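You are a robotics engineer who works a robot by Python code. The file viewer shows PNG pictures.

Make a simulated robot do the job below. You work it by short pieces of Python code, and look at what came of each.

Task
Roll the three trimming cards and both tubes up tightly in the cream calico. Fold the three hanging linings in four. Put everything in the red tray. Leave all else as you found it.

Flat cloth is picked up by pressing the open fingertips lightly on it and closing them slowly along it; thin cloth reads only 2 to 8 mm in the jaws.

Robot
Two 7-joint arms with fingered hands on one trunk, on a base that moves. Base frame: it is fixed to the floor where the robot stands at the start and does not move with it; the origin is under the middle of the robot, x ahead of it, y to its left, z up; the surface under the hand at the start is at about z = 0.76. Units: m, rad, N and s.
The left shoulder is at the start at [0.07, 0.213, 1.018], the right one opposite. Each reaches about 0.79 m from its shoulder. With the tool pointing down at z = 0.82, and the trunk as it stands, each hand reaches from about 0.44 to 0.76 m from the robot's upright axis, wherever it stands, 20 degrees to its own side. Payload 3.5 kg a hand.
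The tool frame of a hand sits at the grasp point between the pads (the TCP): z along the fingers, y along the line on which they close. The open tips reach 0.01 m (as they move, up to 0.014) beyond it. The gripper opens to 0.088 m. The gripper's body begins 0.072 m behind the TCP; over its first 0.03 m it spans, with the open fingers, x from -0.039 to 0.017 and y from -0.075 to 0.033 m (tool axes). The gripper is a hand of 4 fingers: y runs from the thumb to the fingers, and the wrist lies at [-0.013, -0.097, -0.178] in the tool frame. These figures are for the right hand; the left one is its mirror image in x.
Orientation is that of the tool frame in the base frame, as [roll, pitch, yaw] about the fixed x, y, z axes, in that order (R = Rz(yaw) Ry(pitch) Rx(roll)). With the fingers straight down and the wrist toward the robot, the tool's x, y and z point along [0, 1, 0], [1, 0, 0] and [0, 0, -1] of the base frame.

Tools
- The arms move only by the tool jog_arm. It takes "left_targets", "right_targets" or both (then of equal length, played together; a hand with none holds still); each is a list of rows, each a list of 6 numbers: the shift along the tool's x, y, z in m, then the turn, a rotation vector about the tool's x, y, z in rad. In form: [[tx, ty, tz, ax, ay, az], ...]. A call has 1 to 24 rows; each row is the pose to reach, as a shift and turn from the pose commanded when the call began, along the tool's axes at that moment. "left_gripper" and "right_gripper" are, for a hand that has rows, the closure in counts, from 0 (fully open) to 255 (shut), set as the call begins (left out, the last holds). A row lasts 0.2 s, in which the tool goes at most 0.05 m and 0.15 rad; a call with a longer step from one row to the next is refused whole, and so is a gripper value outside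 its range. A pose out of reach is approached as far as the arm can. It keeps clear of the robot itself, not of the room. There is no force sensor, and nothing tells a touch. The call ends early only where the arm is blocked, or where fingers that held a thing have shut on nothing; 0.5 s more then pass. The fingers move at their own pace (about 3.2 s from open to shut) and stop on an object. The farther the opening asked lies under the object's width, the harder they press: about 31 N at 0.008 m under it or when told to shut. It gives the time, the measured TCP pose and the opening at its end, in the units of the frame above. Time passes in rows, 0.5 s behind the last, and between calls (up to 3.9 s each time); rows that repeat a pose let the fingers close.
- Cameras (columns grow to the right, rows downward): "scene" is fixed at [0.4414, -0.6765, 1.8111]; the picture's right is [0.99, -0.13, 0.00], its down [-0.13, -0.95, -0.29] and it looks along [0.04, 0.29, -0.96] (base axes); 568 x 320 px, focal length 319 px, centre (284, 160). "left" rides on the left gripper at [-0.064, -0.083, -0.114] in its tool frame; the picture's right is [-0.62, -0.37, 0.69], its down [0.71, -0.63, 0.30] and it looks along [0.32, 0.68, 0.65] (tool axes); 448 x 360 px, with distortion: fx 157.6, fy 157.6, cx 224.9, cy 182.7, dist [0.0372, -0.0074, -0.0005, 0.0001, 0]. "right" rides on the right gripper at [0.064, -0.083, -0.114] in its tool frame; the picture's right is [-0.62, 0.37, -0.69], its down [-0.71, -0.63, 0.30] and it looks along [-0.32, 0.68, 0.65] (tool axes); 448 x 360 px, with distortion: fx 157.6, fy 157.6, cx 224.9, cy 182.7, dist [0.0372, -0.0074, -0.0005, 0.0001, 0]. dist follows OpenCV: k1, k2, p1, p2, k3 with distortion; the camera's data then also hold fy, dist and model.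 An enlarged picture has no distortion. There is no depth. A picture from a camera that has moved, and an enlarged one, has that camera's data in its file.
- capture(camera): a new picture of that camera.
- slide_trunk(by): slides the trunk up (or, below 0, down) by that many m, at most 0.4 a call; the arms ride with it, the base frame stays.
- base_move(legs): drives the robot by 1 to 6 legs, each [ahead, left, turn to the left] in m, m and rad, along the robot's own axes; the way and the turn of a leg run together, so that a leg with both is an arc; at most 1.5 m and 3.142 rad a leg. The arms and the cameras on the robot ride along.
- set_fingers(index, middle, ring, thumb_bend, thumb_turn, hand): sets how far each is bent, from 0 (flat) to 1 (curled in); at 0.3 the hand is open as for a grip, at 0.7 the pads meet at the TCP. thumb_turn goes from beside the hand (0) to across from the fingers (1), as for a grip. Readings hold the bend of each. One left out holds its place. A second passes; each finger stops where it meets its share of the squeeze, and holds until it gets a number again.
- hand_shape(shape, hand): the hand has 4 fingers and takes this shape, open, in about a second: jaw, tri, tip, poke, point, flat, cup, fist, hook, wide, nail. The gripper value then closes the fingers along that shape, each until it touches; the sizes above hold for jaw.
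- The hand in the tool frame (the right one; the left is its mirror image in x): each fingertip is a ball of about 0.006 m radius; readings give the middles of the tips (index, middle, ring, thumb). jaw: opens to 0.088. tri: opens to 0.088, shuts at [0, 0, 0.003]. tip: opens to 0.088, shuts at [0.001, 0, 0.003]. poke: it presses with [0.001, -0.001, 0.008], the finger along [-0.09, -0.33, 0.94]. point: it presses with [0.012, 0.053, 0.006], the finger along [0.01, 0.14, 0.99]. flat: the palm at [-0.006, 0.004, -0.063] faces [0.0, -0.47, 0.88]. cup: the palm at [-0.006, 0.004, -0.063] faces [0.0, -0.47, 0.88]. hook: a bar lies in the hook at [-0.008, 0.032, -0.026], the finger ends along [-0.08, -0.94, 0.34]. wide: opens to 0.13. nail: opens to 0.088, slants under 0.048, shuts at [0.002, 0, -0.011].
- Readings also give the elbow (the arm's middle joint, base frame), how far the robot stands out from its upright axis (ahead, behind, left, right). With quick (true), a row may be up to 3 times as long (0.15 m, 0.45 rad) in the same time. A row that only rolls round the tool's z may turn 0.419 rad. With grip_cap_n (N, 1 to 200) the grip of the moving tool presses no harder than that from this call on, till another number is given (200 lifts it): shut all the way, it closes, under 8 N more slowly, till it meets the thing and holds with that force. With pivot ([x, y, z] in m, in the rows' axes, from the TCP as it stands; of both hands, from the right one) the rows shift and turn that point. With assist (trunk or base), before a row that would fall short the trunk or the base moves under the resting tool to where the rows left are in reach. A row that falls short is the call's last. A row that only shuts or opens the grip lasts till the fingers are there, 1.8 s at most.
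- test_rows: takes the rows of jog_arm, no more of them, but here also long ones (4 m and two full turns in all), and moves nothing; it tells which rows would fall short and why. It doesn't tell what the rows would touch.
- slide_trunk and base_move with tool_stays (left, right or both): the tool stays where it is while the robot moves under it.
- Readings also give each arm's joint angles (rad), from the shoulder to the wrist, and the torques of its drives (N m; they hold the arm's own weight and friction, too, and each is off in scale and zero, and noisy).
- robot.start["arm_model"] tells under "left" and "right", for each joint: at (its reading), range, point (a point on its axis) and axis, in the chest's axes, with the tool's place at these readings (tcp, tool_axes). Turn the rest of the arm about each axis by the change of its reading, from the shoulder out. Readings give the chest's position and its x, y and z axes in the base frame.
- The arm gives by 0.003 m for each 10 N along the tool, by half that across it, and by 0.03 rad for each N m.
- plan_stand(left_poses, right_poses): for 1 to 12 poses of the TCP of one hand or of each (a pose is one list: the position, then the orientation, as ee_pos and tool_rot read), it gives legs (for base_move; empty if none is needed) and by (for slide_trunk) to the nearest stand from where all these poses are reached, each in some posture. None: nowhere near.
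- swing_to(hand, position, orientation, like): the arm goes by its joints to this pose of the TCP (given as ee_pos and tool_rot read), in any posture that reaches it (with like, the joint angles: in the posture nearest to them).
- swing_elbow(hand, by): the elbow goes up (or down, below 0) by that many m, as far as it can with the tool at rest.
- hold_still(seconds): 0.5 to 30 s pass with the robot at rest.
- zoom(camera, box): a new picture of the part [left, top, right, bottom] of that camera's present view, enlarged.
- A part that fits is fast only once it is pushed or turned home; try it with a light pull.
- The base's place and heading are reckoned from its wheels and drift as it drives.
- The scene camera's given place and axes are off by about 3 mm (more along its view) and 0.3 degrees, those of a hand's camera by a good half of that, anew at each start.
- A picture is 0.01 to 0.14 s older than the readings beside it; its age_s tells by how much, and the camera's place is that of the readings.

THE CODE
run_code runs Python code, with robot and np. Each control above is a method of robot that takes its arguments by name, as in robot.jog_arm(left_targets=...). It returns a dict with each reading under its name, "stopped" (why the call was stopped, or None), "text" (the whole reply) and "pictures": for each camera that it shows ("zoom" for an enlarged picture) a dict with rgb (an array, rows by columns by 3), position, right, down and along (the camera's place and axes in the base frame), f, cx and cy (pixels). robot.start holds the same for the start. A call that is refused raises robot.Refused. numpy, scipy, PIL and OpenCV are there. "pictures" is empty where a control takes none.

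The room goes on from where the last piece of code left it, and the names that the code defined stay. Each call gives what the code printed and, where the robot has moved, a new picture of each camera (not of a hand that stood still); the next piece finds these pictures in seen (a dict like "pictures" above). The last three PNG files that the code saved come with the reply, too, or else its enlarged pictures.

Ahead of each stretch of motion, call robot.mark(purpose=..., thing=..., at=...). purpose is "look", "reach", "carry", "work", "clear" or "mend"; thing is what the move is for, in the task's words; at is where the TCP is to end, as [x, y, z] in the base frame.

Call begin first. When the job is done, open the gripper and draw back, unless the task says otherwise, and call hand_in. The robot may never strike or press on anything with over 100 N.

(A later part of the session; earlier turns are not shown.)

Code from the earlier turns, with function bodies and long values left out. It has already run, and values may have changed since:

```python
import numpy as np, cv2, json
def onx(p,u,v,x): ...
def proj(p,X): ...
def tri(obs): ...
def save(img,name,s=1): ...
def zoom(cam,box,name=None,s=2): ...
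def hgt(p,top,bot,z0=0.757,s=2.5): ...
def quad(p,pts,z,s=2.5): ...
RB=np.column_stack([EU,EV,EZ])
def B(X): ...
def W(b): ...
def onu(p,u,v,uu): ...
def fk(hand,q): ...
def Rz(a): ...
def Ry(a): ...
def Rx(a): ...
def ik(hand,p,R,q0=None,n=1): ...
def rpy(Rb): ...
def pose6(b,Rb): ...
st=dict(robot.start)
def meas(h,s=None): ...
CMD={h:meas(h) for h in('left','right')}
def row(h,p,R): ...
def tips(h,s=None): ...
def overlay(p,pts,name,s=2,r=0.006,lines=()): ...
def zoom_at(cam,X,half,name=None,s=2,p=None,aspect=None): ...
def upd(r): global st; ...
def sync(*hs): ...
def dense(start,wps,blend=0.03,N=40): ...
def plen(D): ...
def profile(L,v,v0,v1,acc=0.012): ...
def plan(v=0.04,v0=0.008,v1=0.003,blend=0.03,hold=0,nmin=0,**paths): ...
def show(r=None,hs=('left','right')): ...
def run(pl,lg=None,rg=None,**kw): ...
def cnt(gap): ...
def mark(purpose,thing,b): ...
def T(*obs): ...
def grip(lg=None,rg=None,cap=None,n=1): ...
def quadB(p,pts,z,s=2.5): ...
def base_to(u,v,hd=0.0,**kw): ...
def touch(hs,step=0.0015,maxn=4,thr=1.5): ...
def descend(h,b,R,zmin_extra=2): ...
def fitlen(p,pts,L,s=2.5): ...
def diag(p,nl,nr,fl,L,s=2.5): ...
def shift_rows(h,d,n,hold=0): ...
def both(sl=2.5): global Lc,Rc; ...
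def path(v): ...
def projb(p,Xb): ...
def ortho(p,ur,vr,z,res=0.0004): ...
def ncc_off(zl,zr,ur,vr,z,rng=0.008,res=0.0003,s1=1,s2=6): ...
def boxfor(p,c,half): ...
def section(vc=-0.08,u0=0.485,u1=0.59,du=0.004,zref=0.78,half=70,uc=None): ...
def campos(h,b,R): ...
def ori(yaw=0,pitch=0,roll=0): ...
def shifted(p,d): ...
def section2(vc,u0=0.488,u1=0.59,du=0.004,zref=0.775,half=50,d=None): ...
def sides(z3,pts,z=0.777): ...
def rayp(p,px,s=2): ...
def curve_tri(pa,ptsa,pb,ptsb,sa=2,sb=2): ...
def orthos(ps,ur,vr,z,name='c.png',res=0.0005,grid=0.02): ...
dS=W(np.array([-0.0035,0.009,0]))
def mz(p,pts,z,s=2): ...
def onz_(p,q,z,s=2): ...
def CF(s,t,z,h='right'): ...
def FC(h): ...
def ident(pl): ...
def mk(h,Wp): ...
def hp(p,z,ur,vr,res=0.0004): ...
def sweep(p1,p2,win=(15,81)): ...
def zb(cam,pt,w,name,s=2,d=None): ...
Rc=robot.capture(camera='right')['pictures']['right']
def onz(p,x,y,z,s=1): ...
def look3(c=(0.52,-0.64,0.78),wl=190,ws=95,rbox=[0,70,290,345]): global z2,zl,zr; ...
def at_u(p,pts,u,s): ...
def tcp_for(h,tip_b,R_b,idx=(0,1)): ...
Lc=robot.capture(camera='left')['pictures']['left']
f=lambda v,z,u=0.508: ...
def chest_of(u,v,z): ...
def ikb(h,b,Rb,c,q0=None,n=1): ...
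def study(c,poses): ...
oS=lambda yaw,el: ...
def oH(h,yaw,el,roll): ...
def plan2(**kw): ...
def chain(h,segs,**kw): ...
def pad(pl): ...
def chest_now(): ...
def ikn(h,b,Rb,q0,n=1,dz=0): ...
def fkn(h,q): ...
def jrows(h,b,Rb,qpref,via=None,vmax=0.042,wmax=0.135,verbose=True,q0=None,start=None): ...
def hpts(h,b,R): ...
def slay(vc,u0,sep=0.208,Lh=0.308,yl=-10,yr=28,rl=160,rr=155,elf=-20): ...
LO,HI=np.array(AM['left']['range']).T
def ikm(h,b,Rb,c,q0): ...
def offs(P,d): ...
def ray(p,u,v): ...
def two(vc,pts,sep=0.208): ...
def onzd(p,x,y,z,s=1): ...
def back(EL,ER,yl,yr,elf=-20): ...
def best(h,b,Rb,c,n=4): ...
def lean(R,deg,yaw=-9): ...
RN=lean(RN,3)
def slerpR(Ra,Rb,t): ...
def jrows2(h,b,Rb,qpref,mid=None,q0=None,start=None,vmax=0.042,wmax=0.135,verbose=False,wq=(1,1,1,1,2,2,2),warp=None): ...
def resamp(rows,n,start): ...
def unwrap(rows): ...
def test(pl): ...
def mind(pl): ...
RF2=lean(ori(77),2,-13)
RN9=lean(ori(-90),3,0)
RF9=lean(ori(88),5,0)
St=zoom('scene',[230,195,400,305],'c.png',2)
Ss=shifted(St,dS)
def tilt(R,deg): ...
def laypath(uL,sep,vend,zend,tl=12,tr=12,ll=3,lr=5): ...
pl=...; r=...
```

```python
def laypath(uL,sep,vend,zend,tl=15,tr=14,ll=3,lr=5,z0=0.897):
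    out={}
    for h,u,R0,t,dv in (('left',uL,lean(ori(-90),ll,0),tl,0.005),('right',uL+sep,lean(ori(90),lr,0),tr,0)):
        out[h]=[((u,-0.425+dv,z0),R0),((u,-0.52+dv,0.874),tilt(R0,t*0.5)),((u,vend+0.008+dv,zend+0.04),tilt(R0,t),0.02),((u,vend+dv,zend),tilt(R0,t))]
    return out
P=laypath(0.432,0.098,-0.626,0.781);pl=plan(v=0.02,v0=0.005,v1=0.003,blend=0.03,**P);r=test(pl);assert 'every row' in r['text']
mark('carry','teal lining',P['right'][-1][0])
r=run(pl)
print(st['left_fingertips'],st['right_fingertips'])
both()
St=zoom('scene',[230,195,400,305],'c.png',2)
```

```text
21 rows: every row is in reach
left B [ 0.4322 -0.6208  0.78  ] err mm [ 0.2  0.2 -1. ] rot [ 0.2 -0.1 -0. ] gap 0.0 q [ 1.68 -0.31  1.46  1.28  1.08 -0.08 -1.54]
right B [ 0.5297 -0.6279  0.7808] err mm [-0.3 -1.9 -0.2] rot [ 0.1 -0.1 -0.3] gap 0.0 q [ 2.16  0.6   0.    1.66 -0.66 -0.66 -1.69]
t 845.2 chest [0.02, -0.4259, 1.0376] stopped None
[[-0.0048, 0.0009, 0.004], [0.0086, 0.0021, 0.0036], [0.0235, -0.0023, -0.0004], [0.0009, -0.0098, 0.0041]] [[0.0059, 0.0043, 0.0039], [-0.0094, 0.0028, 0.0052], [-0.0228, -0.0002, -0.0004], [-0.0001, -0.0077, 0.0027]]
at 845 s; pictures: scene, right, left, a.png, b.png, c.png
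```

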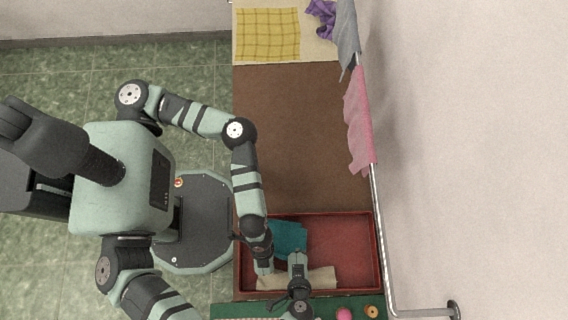

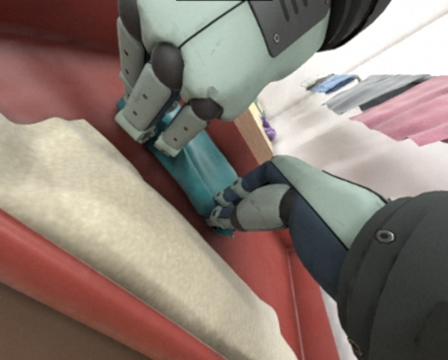

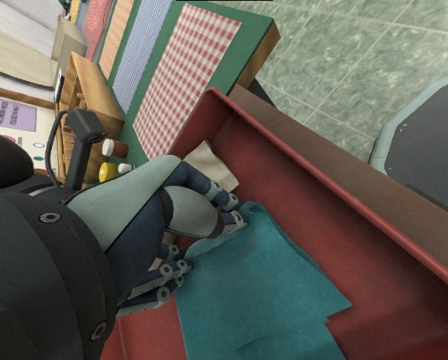

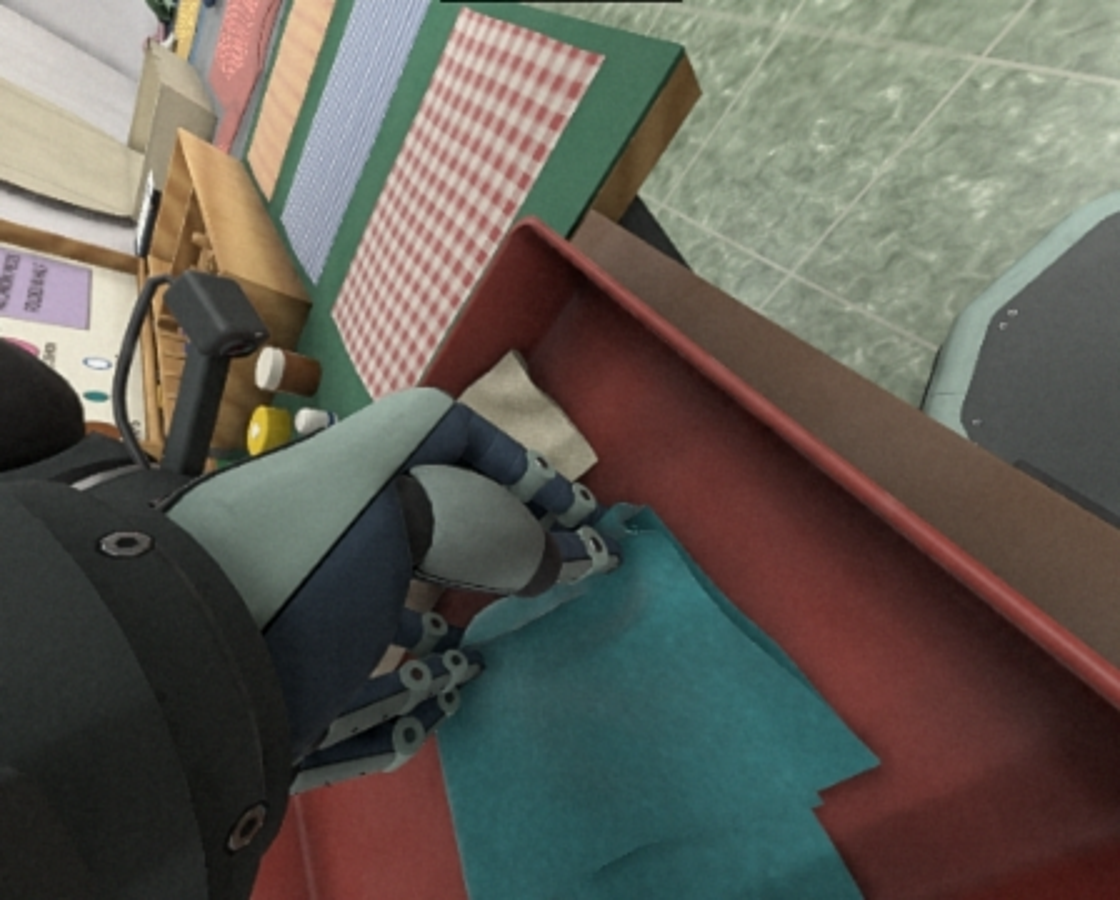

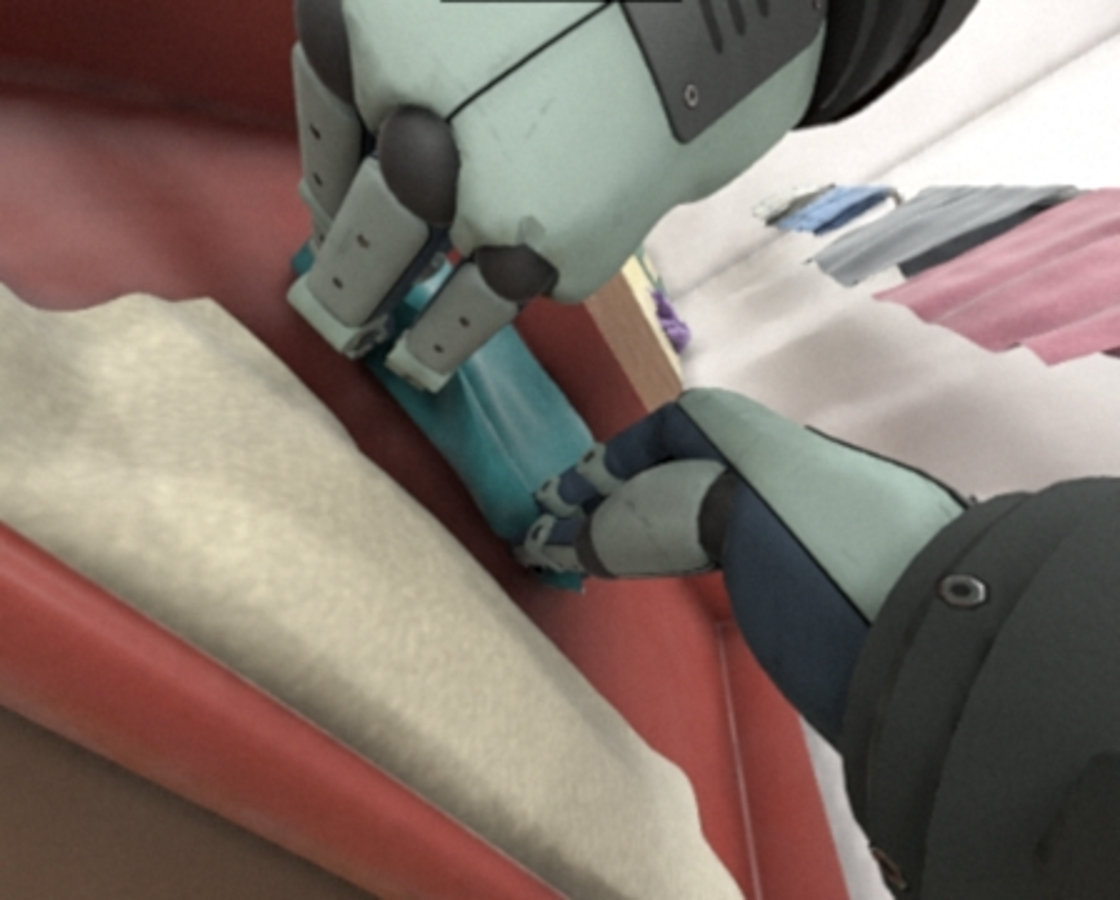

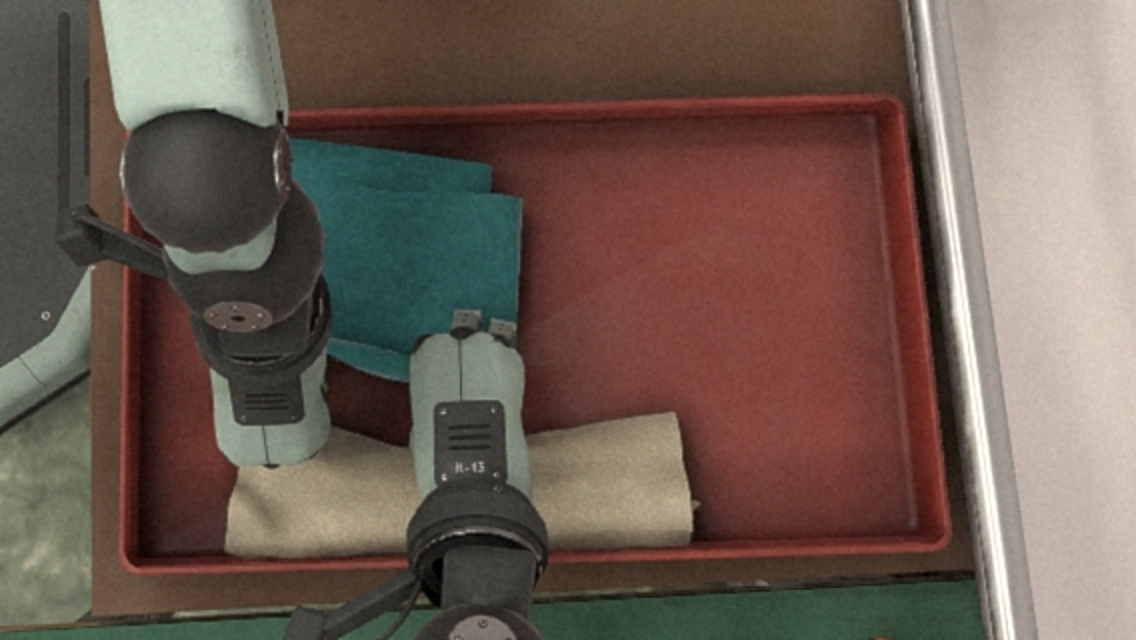

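```python
mark('clear','teal lining',(0.53,-0.635,0.87))
pl={h:shift_rows(h,np.array([0,0,-0.004]),1,hold=3) for h in ('left','right')}
r=run(pl,lg=cnt(0.016),rg=cnt(0.016))
pL,RLc=B(CMD['left'][0]),RB.T@CMD['left'][1];pR,RRc=B(CMD['right'][0]),RB.T@CMD['right'][1]
pl=plan(v=0.03,v0=0.005,v1=0.005,blend=0.02,left=[(pL+[0,-0.003,0.05],RLc),((0.44,-0.50,0.90),lean(ori(-90),3,0))],right=[(pR+[0,-0.003,0.05],RRc),((0.545,-0.66,0.89),lean(ori(90),5,0))])
r=test(pl)
if 'every row' in r['text']: r=run(pl)
both()
St=zoom('scene',[230,195,400,305],'c.png',2)
```

```text
left B [ 0.4321 -0.6209  0.776 ] err mm [ 0.1  0.1 -1. ] rot [ 0.2 -0.1 -0. ] gap 0.017 q [ 1.68 -0.31  1.45  1.28  1.07 -0.08 -1.54]
right B [ 0.53   -0.6261  0.7759] err mm [ 0.  -0.1 -1.1] rot [ 0.1 -0.  -0.3] gap 0.0168 q [ 2.14  0.59  0.01  1.66 -0.66 -0.66 -1.69]
t 847.1 chest [0.0204, -0.4262, 1.0376] stopped None
9 rows: every row is in reach
left B [ 0.4403 -0.4997  0.8997] err mm [ 0.3  0.3 -0.3] rot [0.4 0.  0.2] gap 0.017 q [ 1.76  0.32  1.73  1.9   1.08 -0.14 -1.46]
right B [ 0.5453 -0.6604  0.8892] err mm [ 0.3 -0.4 -0.8] rot [ 0.1  0.  -0.1] gap 0.0168 q [ 2.51  0.44 -0.1   1.66 -0.54 -0.84 -1.54]
t 849.3 chest [0.0201, -0.4251, 1.038] stopped None
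at 849 s; pictures: scene, right, left, a.png, b.png, c.png
```

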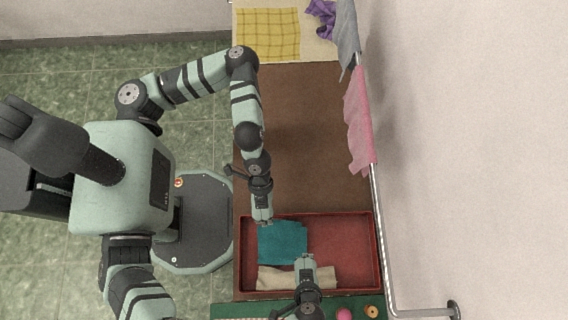

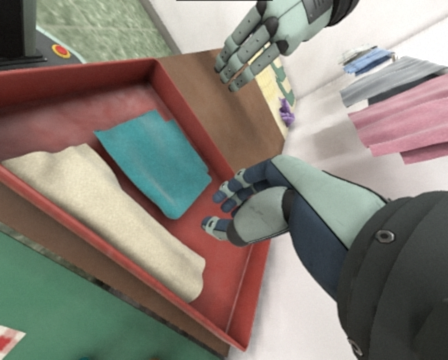

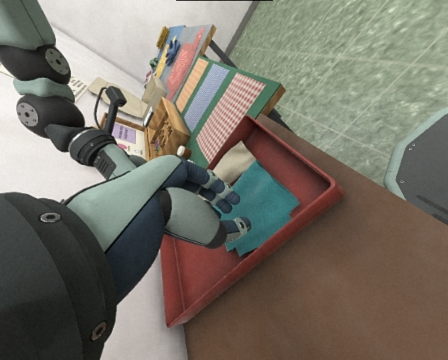

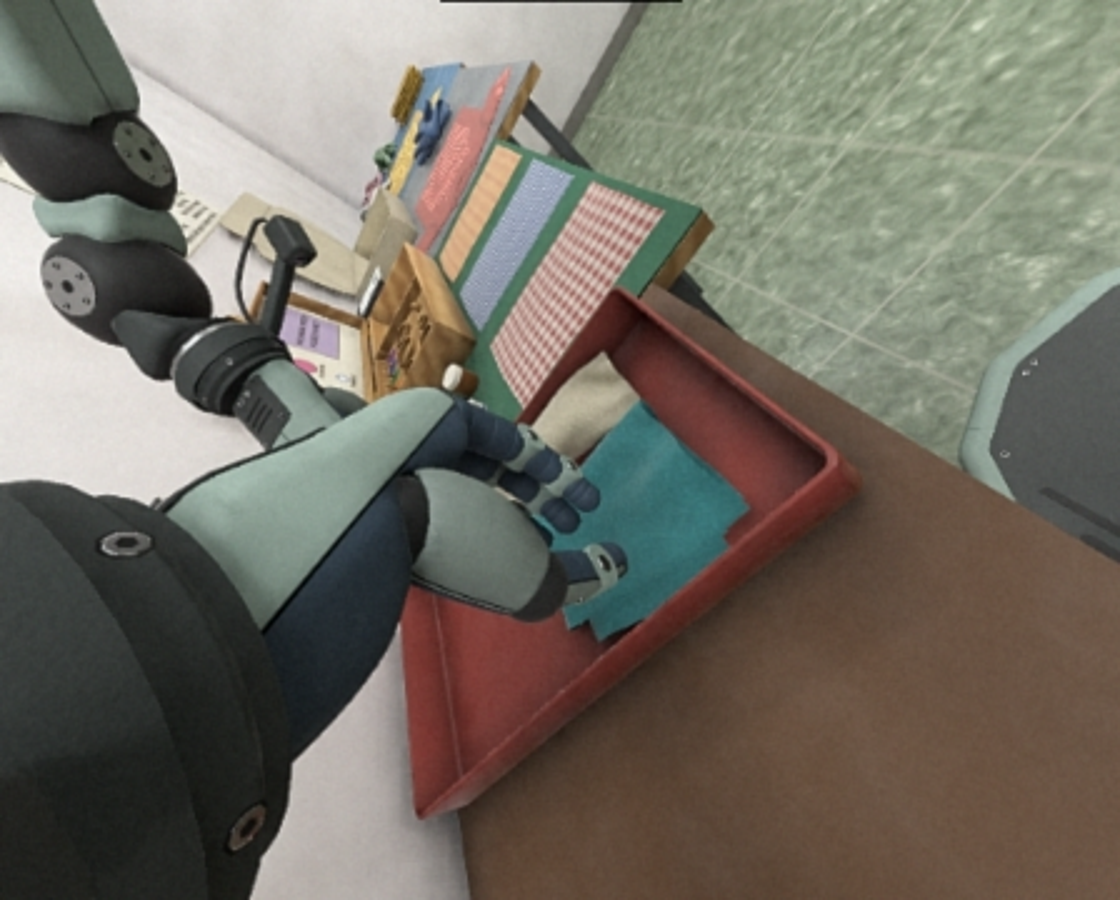

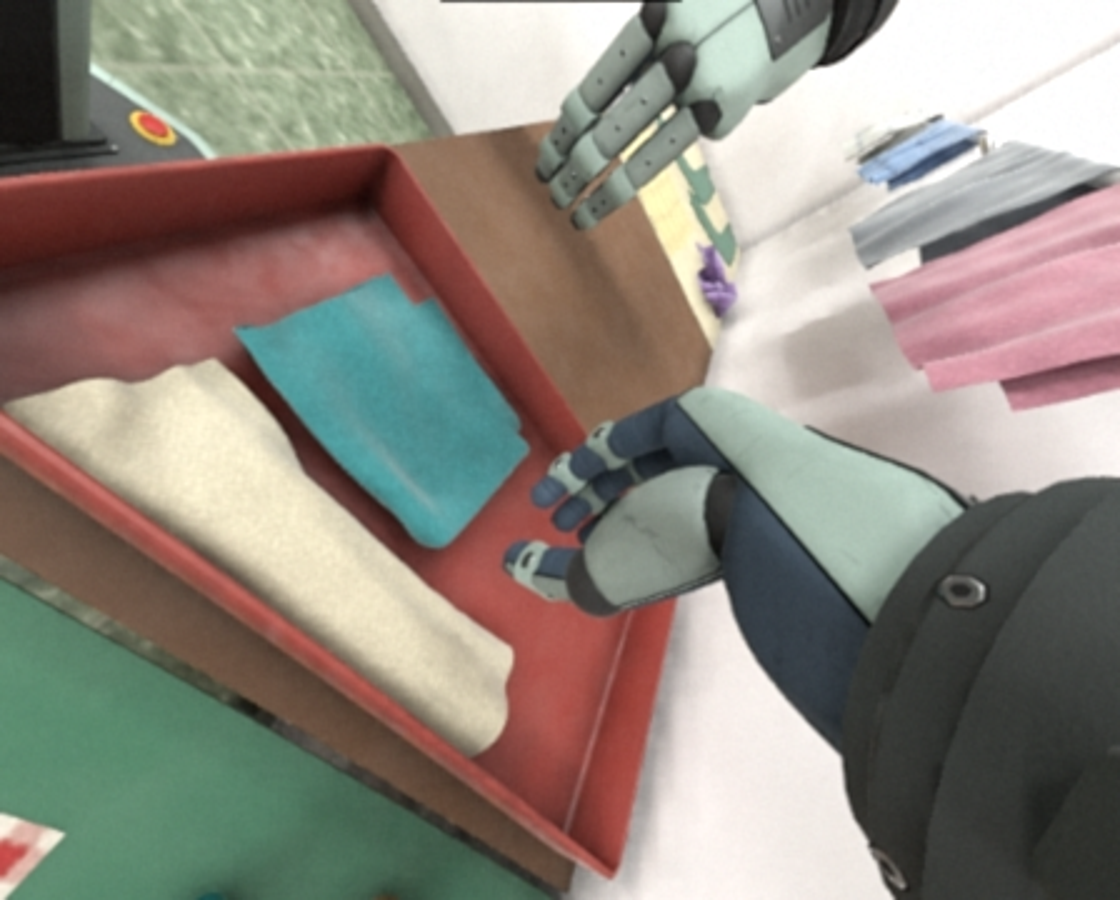

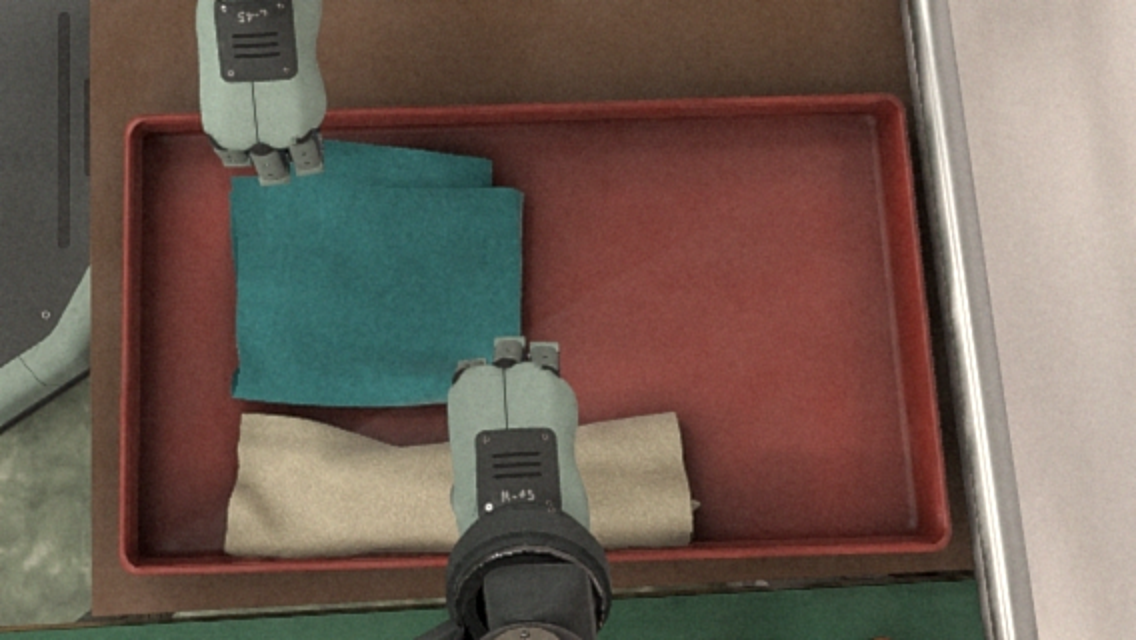

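```python
Sp=zoom('scene',[310,85,410,185],'a.png',2)
Zr=zoom('right',[330,85,448,180],'b.png',2)
```

```text
at 849 s; pictures: a.png, b.png
```

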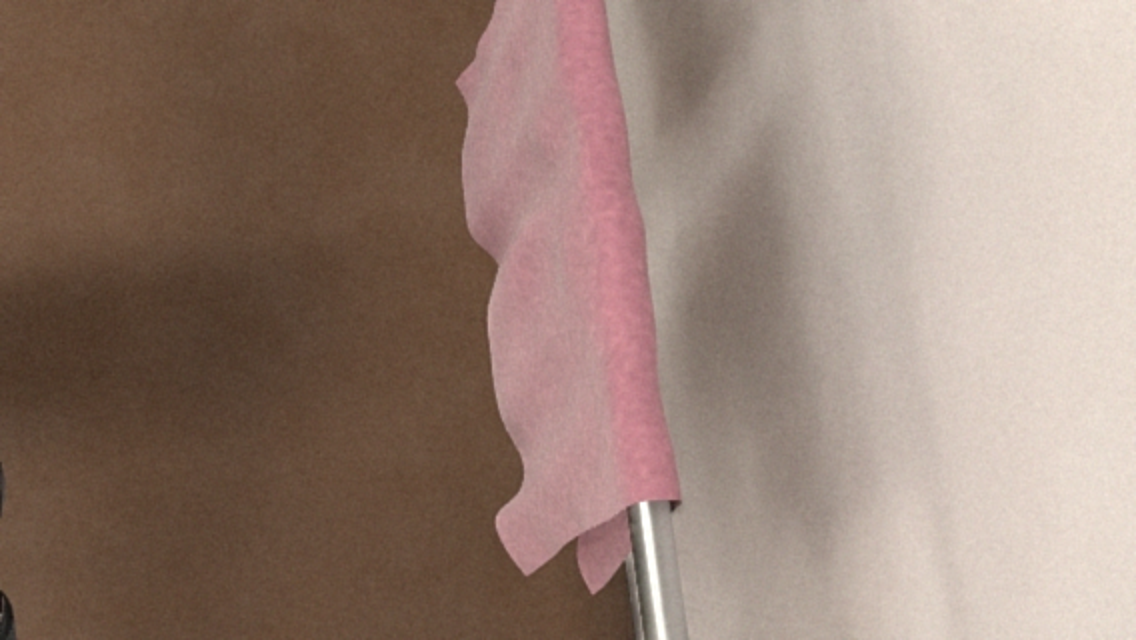

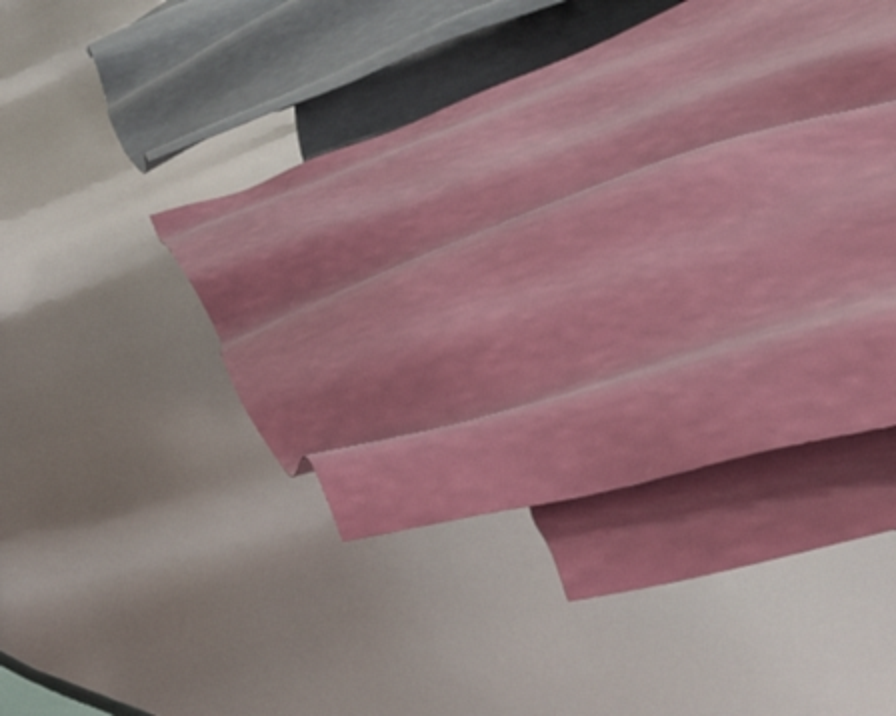

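```python
Sps=shifted(Sp,dS)
for n,a,b in (('front L',(455,82),(150,215)),('front R',(528,576),(344,541)),('back R',(593,595),(569,601)),('bulge',(495,520),(308,455))):
    print(n,T((Sps,*a,2),(Zr,*b,2)))
print([onz(Sps,*xy,1.018,2) for xy in ((467,110),(462,160),(510,550),(524,470))])
```

```text
front L (array([ 0.6781, -0.2121,  1.0175]), array([0.0031, 0.0031]))
front R (array([ 0.6819, -0.4346,  1.025 ]), array([0.0017, 0.0017]))
back R (array([ 0.6991, -0.4507,  1.0542]), array([0.002, 0.002]))
bulge (array([ 0.6716, -0.411 ,  1.0248]), array([0.0019, 0.0019]))
[array([ 0.679, -0.225,  1.018]), array([ 0.674, -0.248,  1.018]), array([ 0.676, -0.421,  1.018]), array([ 0.685, -0.388,  1.018])]
at 849 s; pictures: none, as the robot has not moved
```

```python
GL=np.array([0.681,-0.224,1.029]);GR=np.array([0.679,-0.421,1.036])
mark('reach','pink lining',GR)
r=base_to(-0.08,-0.335)
c=chest_now()[0]
RLp=oH('left',-8,34,160);RRp=oH('right',12,34,160)
sol={}
for h,b,Rb in (('left',GL+[-0.07,0,-0.025],RLp),('right',GR+[-0.07,0,-0.025],RRp)):
    rng=np.random.default_rng(3);sol[h]=[]
    for k in range(10):
        e,q,m,j=ikm(h,b,Rb,c,np.array(st[h+'_joint angles']) if k==0 else rng.uniform(LO+0.3,HI-0.3))
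        if e<0.002: sol[h].append(q);print(h,k,q.round(2),round(m,2),j,'elbow',(fk(h,q)[2][3]+c).round(2))
```

```text
base [-0.074  -0.3313  0.    ] -0.2566201561774083
left B [ 0.313  -0.4118  0.8993] err mm [0. 0. 0.] rot [0. 0. 0.] gap 0.017 q [ 1.76  0.32  1.73  1.9   1.08 -0.14 -1.46]
right B [ 0.4167 -0.5727  0.889 ] err mm [0. 0. 0.] rot [0. 0. 0.] gap 0.0168 q [ 2.51  0.44 -0.1   1.66 -0.54 -0.84 -1.54]
t 851.3 chest [-0.0985, -0.3241, 1.0378] stopped None
left 0 [ 2.25 -0.32  0.25  1.63  0.73  0.82 -2.84] 0.08 2 elbow [ 0.23 -0.22  1.19]
left 1 [ 1.02  0.39  1.97  1.63 -0.74  1.01  0.26] 0.6 3 elbow [ 0.24 -0.03  0.9 ]
left 3 [1.75 0.49 1.16 1.68 0.07 1.22 1.72] 0.79 6 elbow [ 0.27 -0.    1.08]
left 4 [1.95 0.34 0.94 1.66 0.48 1.17 2.31] 0.69 7 elbow [ 0.27 -0.04  1.13]
left 6 [ 1.41  0.53  1.48  1.66 -0.47  1.17  0.93] 0.83 6 elbow [0.26 0.01 0.99]
left 9 [ 1.53  0.53  1.36  1.67 -0.31  1.2   1.19] 0.81 6 elbow [0.27 0.01 1.02]
right 0 [ 2.29 -0.36  0.21  1.66  0.62  0.84 -2.86] 0.05 2 elbow [ 0.22 -0.43  1.2 ]
right 1 [ 1.04  0.42  1.97  1.66 -0.6   1.    0.38] 0.6 3 elbow [ 0.25 -0.64  0.91]
right 3 [1.8  0.47 1.11 1.7  0.08 1.16 1.76] 0.82 4 elbow [ 0.27 -0.65  1.09]
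right 4 [2.04 0.29 0.84 1.68 0.42 1.11 2.38] 0.63 7 elbow [ 0.26 -0.61  1.15]
right 6 [ 1.41  0.54  1.53  1.68 -0.38  1.12  0.97] 0.83 4 elbow [ 0.26 -0.67  0.99]
right 9 [ 1.56  0.54  1.36  1.69 -0.24  1.15  1.25] 0.82 4 elbow [ 0.26 -0.67  1.03]
at 851 s; pictures: scene, right, left
```

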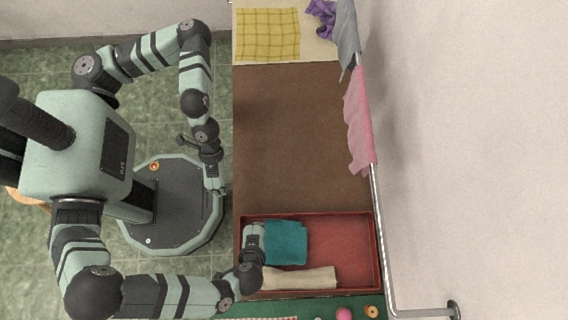

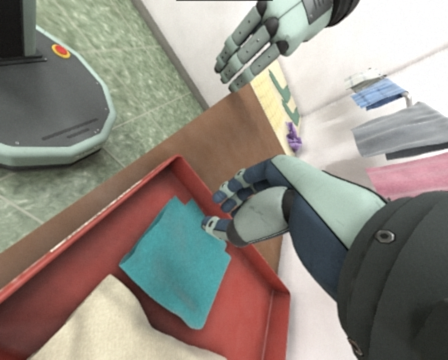

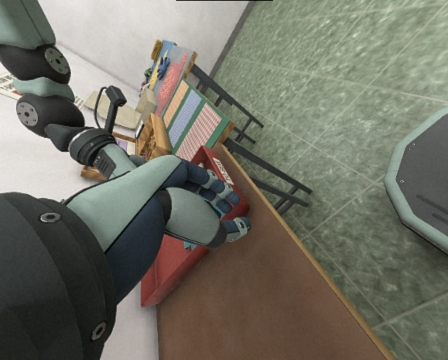

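```python
qP=np.array([1.55,0.53,1.36,1.68,-0.27,1.18,1.25])
preL=GL+[-0.07,0,-0.025];preR=GR+[-0.07,0,-0.025]
rl,_=jrows2('left',preL,RLp,qP,mid=(0.48,-0.28,0.93),verbose=True)
rr_,_=jrows2('right',preR,RRp,qP,mid=(0.53,-0.52,0.94),verbose=True)
n=max(len(rl),len(rr_))
pl={'left':resamp(rl,n,CMD['left']),'right':resamp(rr_,n,CMD['right'])};r=test(pl);print(min(mind(pl)))
```

```text
left e 0.0000 q1 [ 1.56  0.54  1.34  1.68 -0.27  1.21  1.24] n 32
  tcp [ 0.32  -0.405  0.9  ] cam [ 0.246 -0.326  1.01 ] wrist [ 0.32 -0.31  1.08] elbow [ 0.28 -0.04  1.1 ] [ 1.76  0.35  1.72  1.9   1.05 -0.12 -1.4 ]
  tcp [ 0.357 -0.373  0.903] cam [ 0.265 -0.312  1.012] wrist [ 0.33 -0.26  1.07] elbow [0.26 0.   1.1 ] [ 1.78  0.52  1.64  1.97  0.95 -0.   -1.13]
  tcp [ 0.39  -0.346  0.907] cam [ 0.29  -0.299  1.016] wrist [ 0.34 -0.22  1.06] elbow [0.24 0.04 1.09] [ 1.78  0.66  1.58  2.02  0.83  0.12 -0.88]
  tcp [ 0.423 -0.32   0.914] cam [ 0.321 -0.283  1.024] wrist [ 0.34 -0.19  1.04] elbow [0.23 0.07 1.08] [ 1.75  0.78  1.53  2.05  0.7   0.26 -0.61]
  tcp [ 0.453 -0.298  0.921] cam [ 0.351 -0.263  1.033] wrist [ 0.34 -0.16  1.02] elbow [0.21 0.09 1.07] [ 1.72  0.86  1.49  2.07  0.57  0.39 -0.35]
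  tcp [ 0.482 -0.279  0.931] cam [ 0.38  -0.24   1.041] wrist [ 0.34 -0.15  1.01] elbow [0.2  0.1  1.06] [ 1.67  0.91  1.45  2.07  0.43  0.53 -0.1 ]
  tcp [ 0.511 -0.261  0.942] cam [ 0.406 -0.215  1.046] wrist [ 0.35 -0.15  0.99] elbow [0.2  0.1  1.05] [1.63 0.9  1.42 2.05 0.28 0.68 0.18]
  tcp [ 0.539 -0.247  0.956] cam [ 0.427 -0.192  1.047] wrist [ 0.36 -0.16  0.98] elbow [0.21 0.09 1.04] [1.6  0.86 1.39 2.   0.13 0.83 0.45]
  tcp [ 0.565 -0.236  0.971] cam [ 0.443 -0.175  1.043] wrist [ 0.37 -0.18  0.97] elbow [0.23 0.07 1.03] [ 1.57  0.78  1.37  1.93 -0.02  0.97  0.73]
  tcp [ 0.591 -0.228  0.988] cam [ 0.456 -0.167  1.033] wrist [ 0.39 -0.21  0.97] elbow [0.25 0.04 1.03] [ 1.56  0.66  1.35  1.81 -0.16  1.11  1.01]
  tcp [ 0.609 -0.224  1.002] cam [ 0.465 -0.171  1.024] wrist [ 0.41 -0.24  0.98] elbow [0.26 0.01 1.03] [ 1.56  0.55  1.34  1.7  -0.26  1.2   1.21]
  tcp [ 0.611 -0.224  1.004] cam [ 0.467 -0.172  1.023] wrist [ 0.41 -0.24  0.98] elbow [0.27 0.01 1.03] [ 1.56  0.54  1.34  1.68 -0.27  1.21  1.24]
right e 0.0000 q1 [ 1.55  0.54  1.37  1.69 -0.24  1.14  1.24] n 32
  tcp [ 0.422 -0.571  0.891] cam [ 0.343 -0.651  0.997] wrist [ 0.41 -0.67  1.07] elbow [ 0.18 -0.68  1.23] [ 2.51  0.46 -0.1   1.66 -0.53 -0.81 -1.48]
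  tcp [ 0.446 -0.565  0.899] cam [ 0.347 -0.627  1.001] wrist [ 0.41 -0.68  1.06] elbow [ 0.17 -0.69  1.23] [ 2.51  0.52 -0.06  1.68 -0.5  -0.64 -1.22]
  tcp [ 0.47  -0.556  0.909] cam [ 0.359 -0.603  1.006] wrist [ 0.4  -0.68  1.05] elbow [ 0.16 -0.71  1.21] [ 2.5   0.62  0.01  1.7  -0.47 -0.45 -0.94]
  tcp [ 0.49  -0.546  0.918] cam [ 0.374 -0.588  1.012] wrist [ 0.39 -0.68  1.03] elbow [ 0.16 -0.74  1.19] [ 2.45  0.74  0.1   1.74 -0.44 -0.28 -0.69]
  tcp [ 0.507 -0.536  0.927] cam [ 0.39  -0.58   1.017] wrist [ 0.39 -0.68  1.  ] elbow [ 0.16 -0.76  1.16] [ 2.35  0.87  0.25  1.77 -0.43 -0.12 -0.46]
  tcp [ 0.526 -0.523  0.937] cam [ 0.408 -0.573  1.025] wrist [ 0.38 -0.66  0.98] elbow [ 0.16 -0.78  1.12] [ 2.2   0.95  0.44  1.81 -0.41  0.08 -0.21]
  tcp [ 0.545 -0.508  0.95 ] cam [ 0.427 -0.563  1.034] wrist [ 0.38 -0.63  0.97] elbow [ 0.17 -0.78  1.1 ] [ 2.05  0.96  0.63  1.84 -0.38  0.29  0.07]
  tcp [ 0.565 -0.487  0.965] cam [ 0.445 -0.55   1.041] wrist [ 0.38 -0.58  0.97] elbow [ 0.19 -0.76  1.08] [ 1.9   0.91  0.84  1.86 -0.35  0.54  0.39]
  tcp [ 0.582 -0.465  0.981] cam [ 0.457 -0.534  1.041] wrist [ 0.39 -0.53  0.97] elbow [ 0.22 -0.74  1.06] [ 1.76  0.81  1.04  1.85 -0.31  0.77  0.7 ]
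  tcp [ 0.598 -0.441  0.997] cam [ 0.465 -0.51   1.036] wrist [ 0.4  -0.47  0.97] elbow [ 0.24 -0.71  1.04] [ 1.63  0.67  1.23  1.78 -0.27  0.99  1.  ]
  tcp [ 0.608 -0.423  1.009] cam [ 0.468 -0.487  1.031] wrist [ 0.41 -0.42  0.98] elbow [ 0.26 -0.67  1.03] [ 1.56  0.55  1.35  1.7  -0.24  1.13  1.21]
  tcp [ 0.609 -0.421  1.011] cam [ 0.469 -0.483  1.03 ] wrist [ 0.41 -0.42  0.98] elbow [ 0.26 -0.67  1.03] [ 1.55  0.54  1.37  1.69 -0.24  1.14  1.24]
32 rows: every row is in reach
0.195
at 851 s; pictures: scene
```

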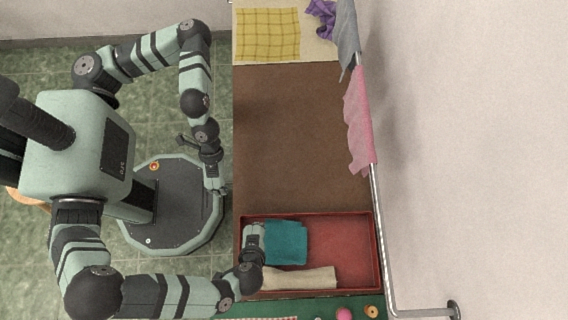

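```python
r=run(pl,lg=cnt(0.040),rg=cnt(0.040))
both()
Sp=zoom('scene',[300,85,400,185],'c.png',2)
for h in ('left','right'):
    print(h,B(tips(h)).round(4)[[0,3]].tolist(),[np.round(np.array(projb(shifted(Sp,dS),t))*2,0) for t in B(tips(h))[[0,3]]])
```

```text
left B [ 0.6101 -0.223   1.0043] err mm [-0.9  1.   0.3] rot [-0.2  0.   0.2] gap 0.0388 q [ 1.09  0.44  1.87  1.65 -0.74  1.06  0.35]
right B [ 0.6085 -0.4204  1.0107] err mm [-0.5  0.6 -0.3] rot [-0.1  0.1  0. ] gap 0.0405 q [ 1.64  0.52  1.29  1.7  -0.14  1.16  1.39]
t 859.3 chest [-0.0984, -0.323, 1.0378] stopped None
left [[0.6271, -0.2115, 0.9866], [0.5982, -0.2298, 1.0264]] [array([399., 121.]), array([346., 119.])]
right [[0.6259, -0.4308, 0.9933], [0.5942, -0.4134, 1.0325]] [array([443., 595.]), array([373., 532.])]
at 859 s; pictures: scene, right, left, a.png, b.png, c.png
```

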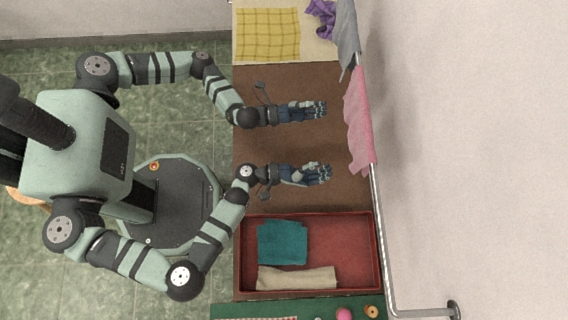

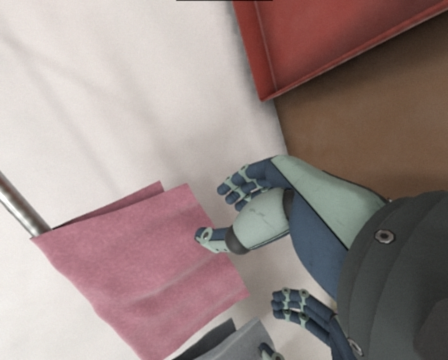

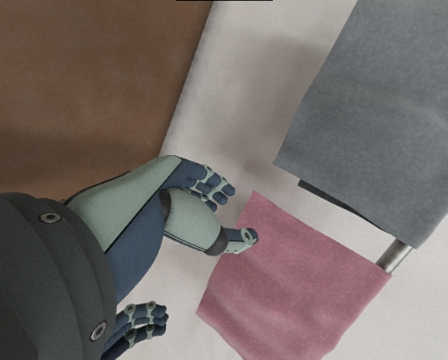

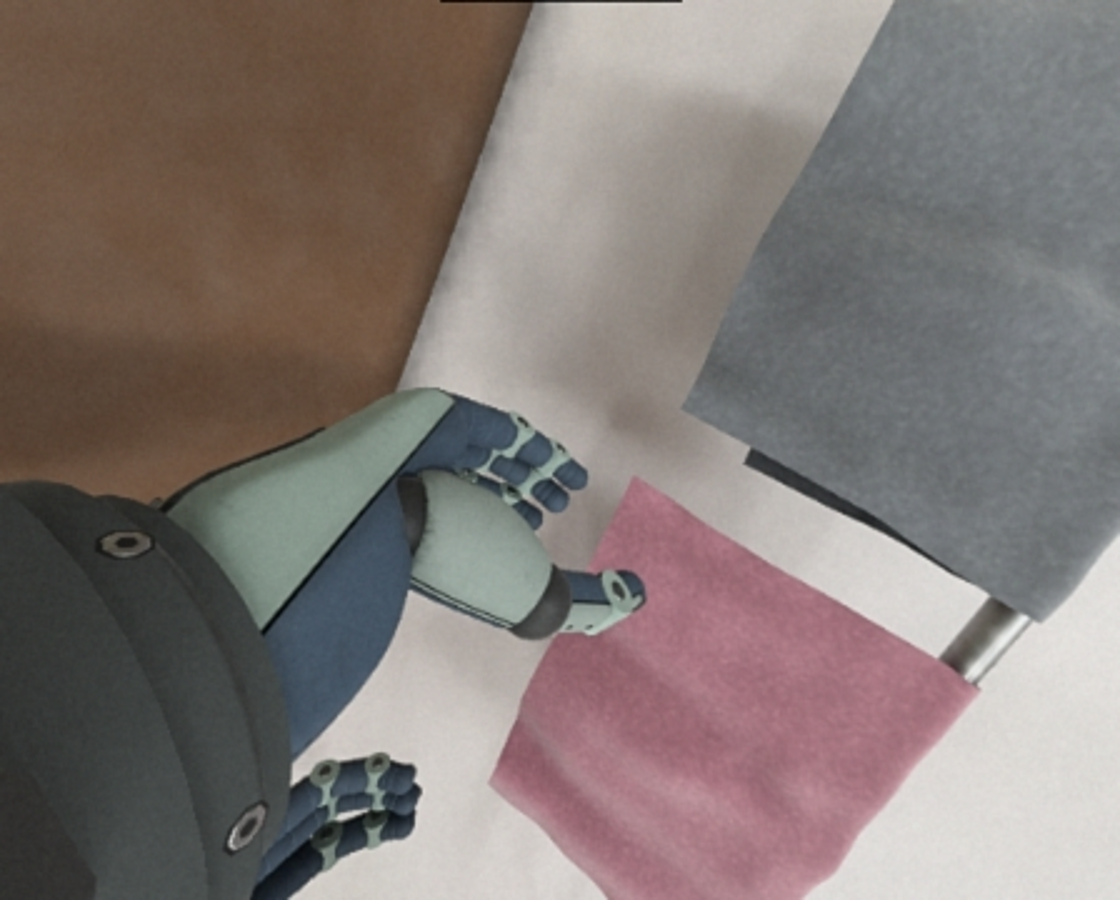

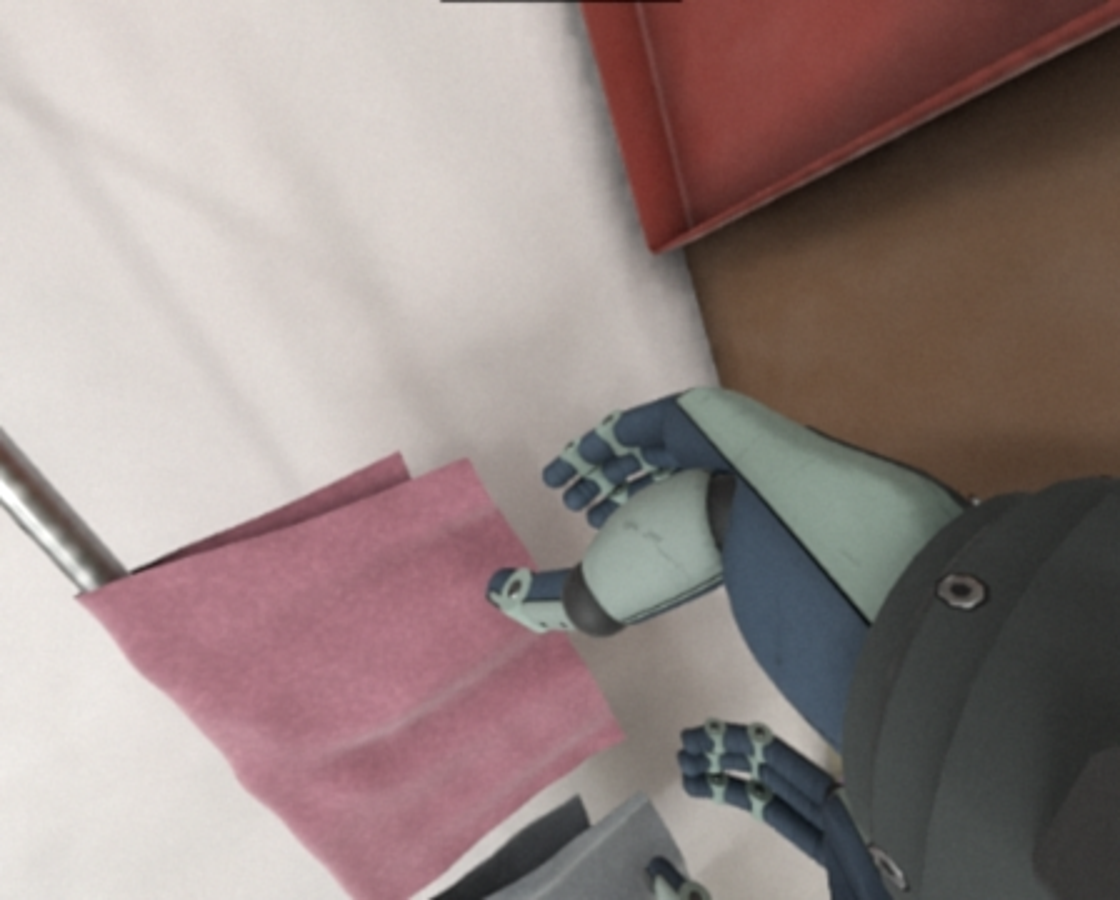

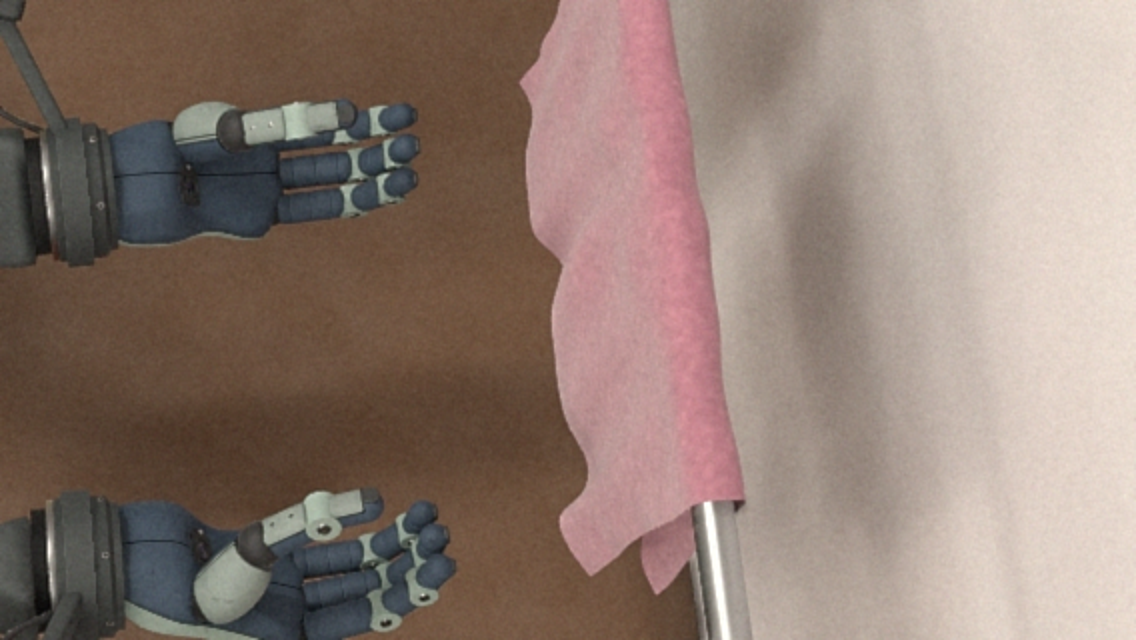

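```python
def onu(p,x,y,u,s=1):
    o,d=ray(p,x/s,y/s);o=B(o);d=RB.T@d;return (o+d*(u-o[0])/d[0]).round(4)
print('R',onu(Rc,469,459,0.684,2.5),'L',onu(Lc,634,476,0.678,2.5))
print(T((Lc,634,476,2.5),(Rc,624,736,2.5)),T((Lc,490,783,2.5),(Rc,469,459,2.5)))
print('grey R corner',onu(Lc,682,407,0.676,2.5),T((Lc,682,407,2.5),(Rc,644,790,2.5)))
```

```text
R [ 0.684  -0.443   1.0182] L [ 0.678  -0.2056  1.0066]
(array([ 0.6947, -0.2084,  1.0073]), array([0.0021, 0.0021])) (array([ 0.6933, -0.4413,  1.0159]), array([0.0018, 0.0018]))
grey R corner [ 0.676  -0.1624  1.012 ] (array([ 0.6904, -0.1618,  1.0127]), array([0.0015, 0.0015]))
at 859 s; pictures: none, as the robot has not moved
```

```python
GL=np.array([0.682,-0.2215,1.024]);GR=np.array([0.681,-0.4285,1.035])
RL=oH('left',-8,36,160);RR=oH('right',8,36,160)
pl=plan(v=0.025,v0=0.008,v1=0.003,blend=0.015,left=[(GL+[-0.030,0,-0.020],RL),(GL,RL)],right=[(GR+[-0.030,0,-0.020],RR),(GR,RR)])
r=test(pl);assert 'every row' in r['text']
mark('reach','pink lining',GR)
r=run(pl)
both()
Zl=zb('left',GL,130,'a.png');Zr=zb('right',GR,130,'b.png')
Sp=zoom('scene',[300,85,400,185],'c.png',2)
```

```text
5 rows: every row is in reach
left B [ 0.6815 -0.2207  1.0242] err mm [-0.5  0.8  0.2] rot [ 0.   0.  -0.1] gap 0.0388 q [ 1.14  0.31  2.03  1.31 -0.46  0.84  0.5 ]
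right B [ 0.6806 -0.4283  1.0348] err mm [-0.4  0.2 -0.2] rot [-0.1  0.   0.2] gap 0.0405 q [ 1.61  0.38  1.38  1.32 -0.07  1.    1.41]
t 861.1 chest [-0.0979, -0.323, 1.0379] stopped None
at 861 s; pictures: scene, right, left, a.png, b.png, c.png
```

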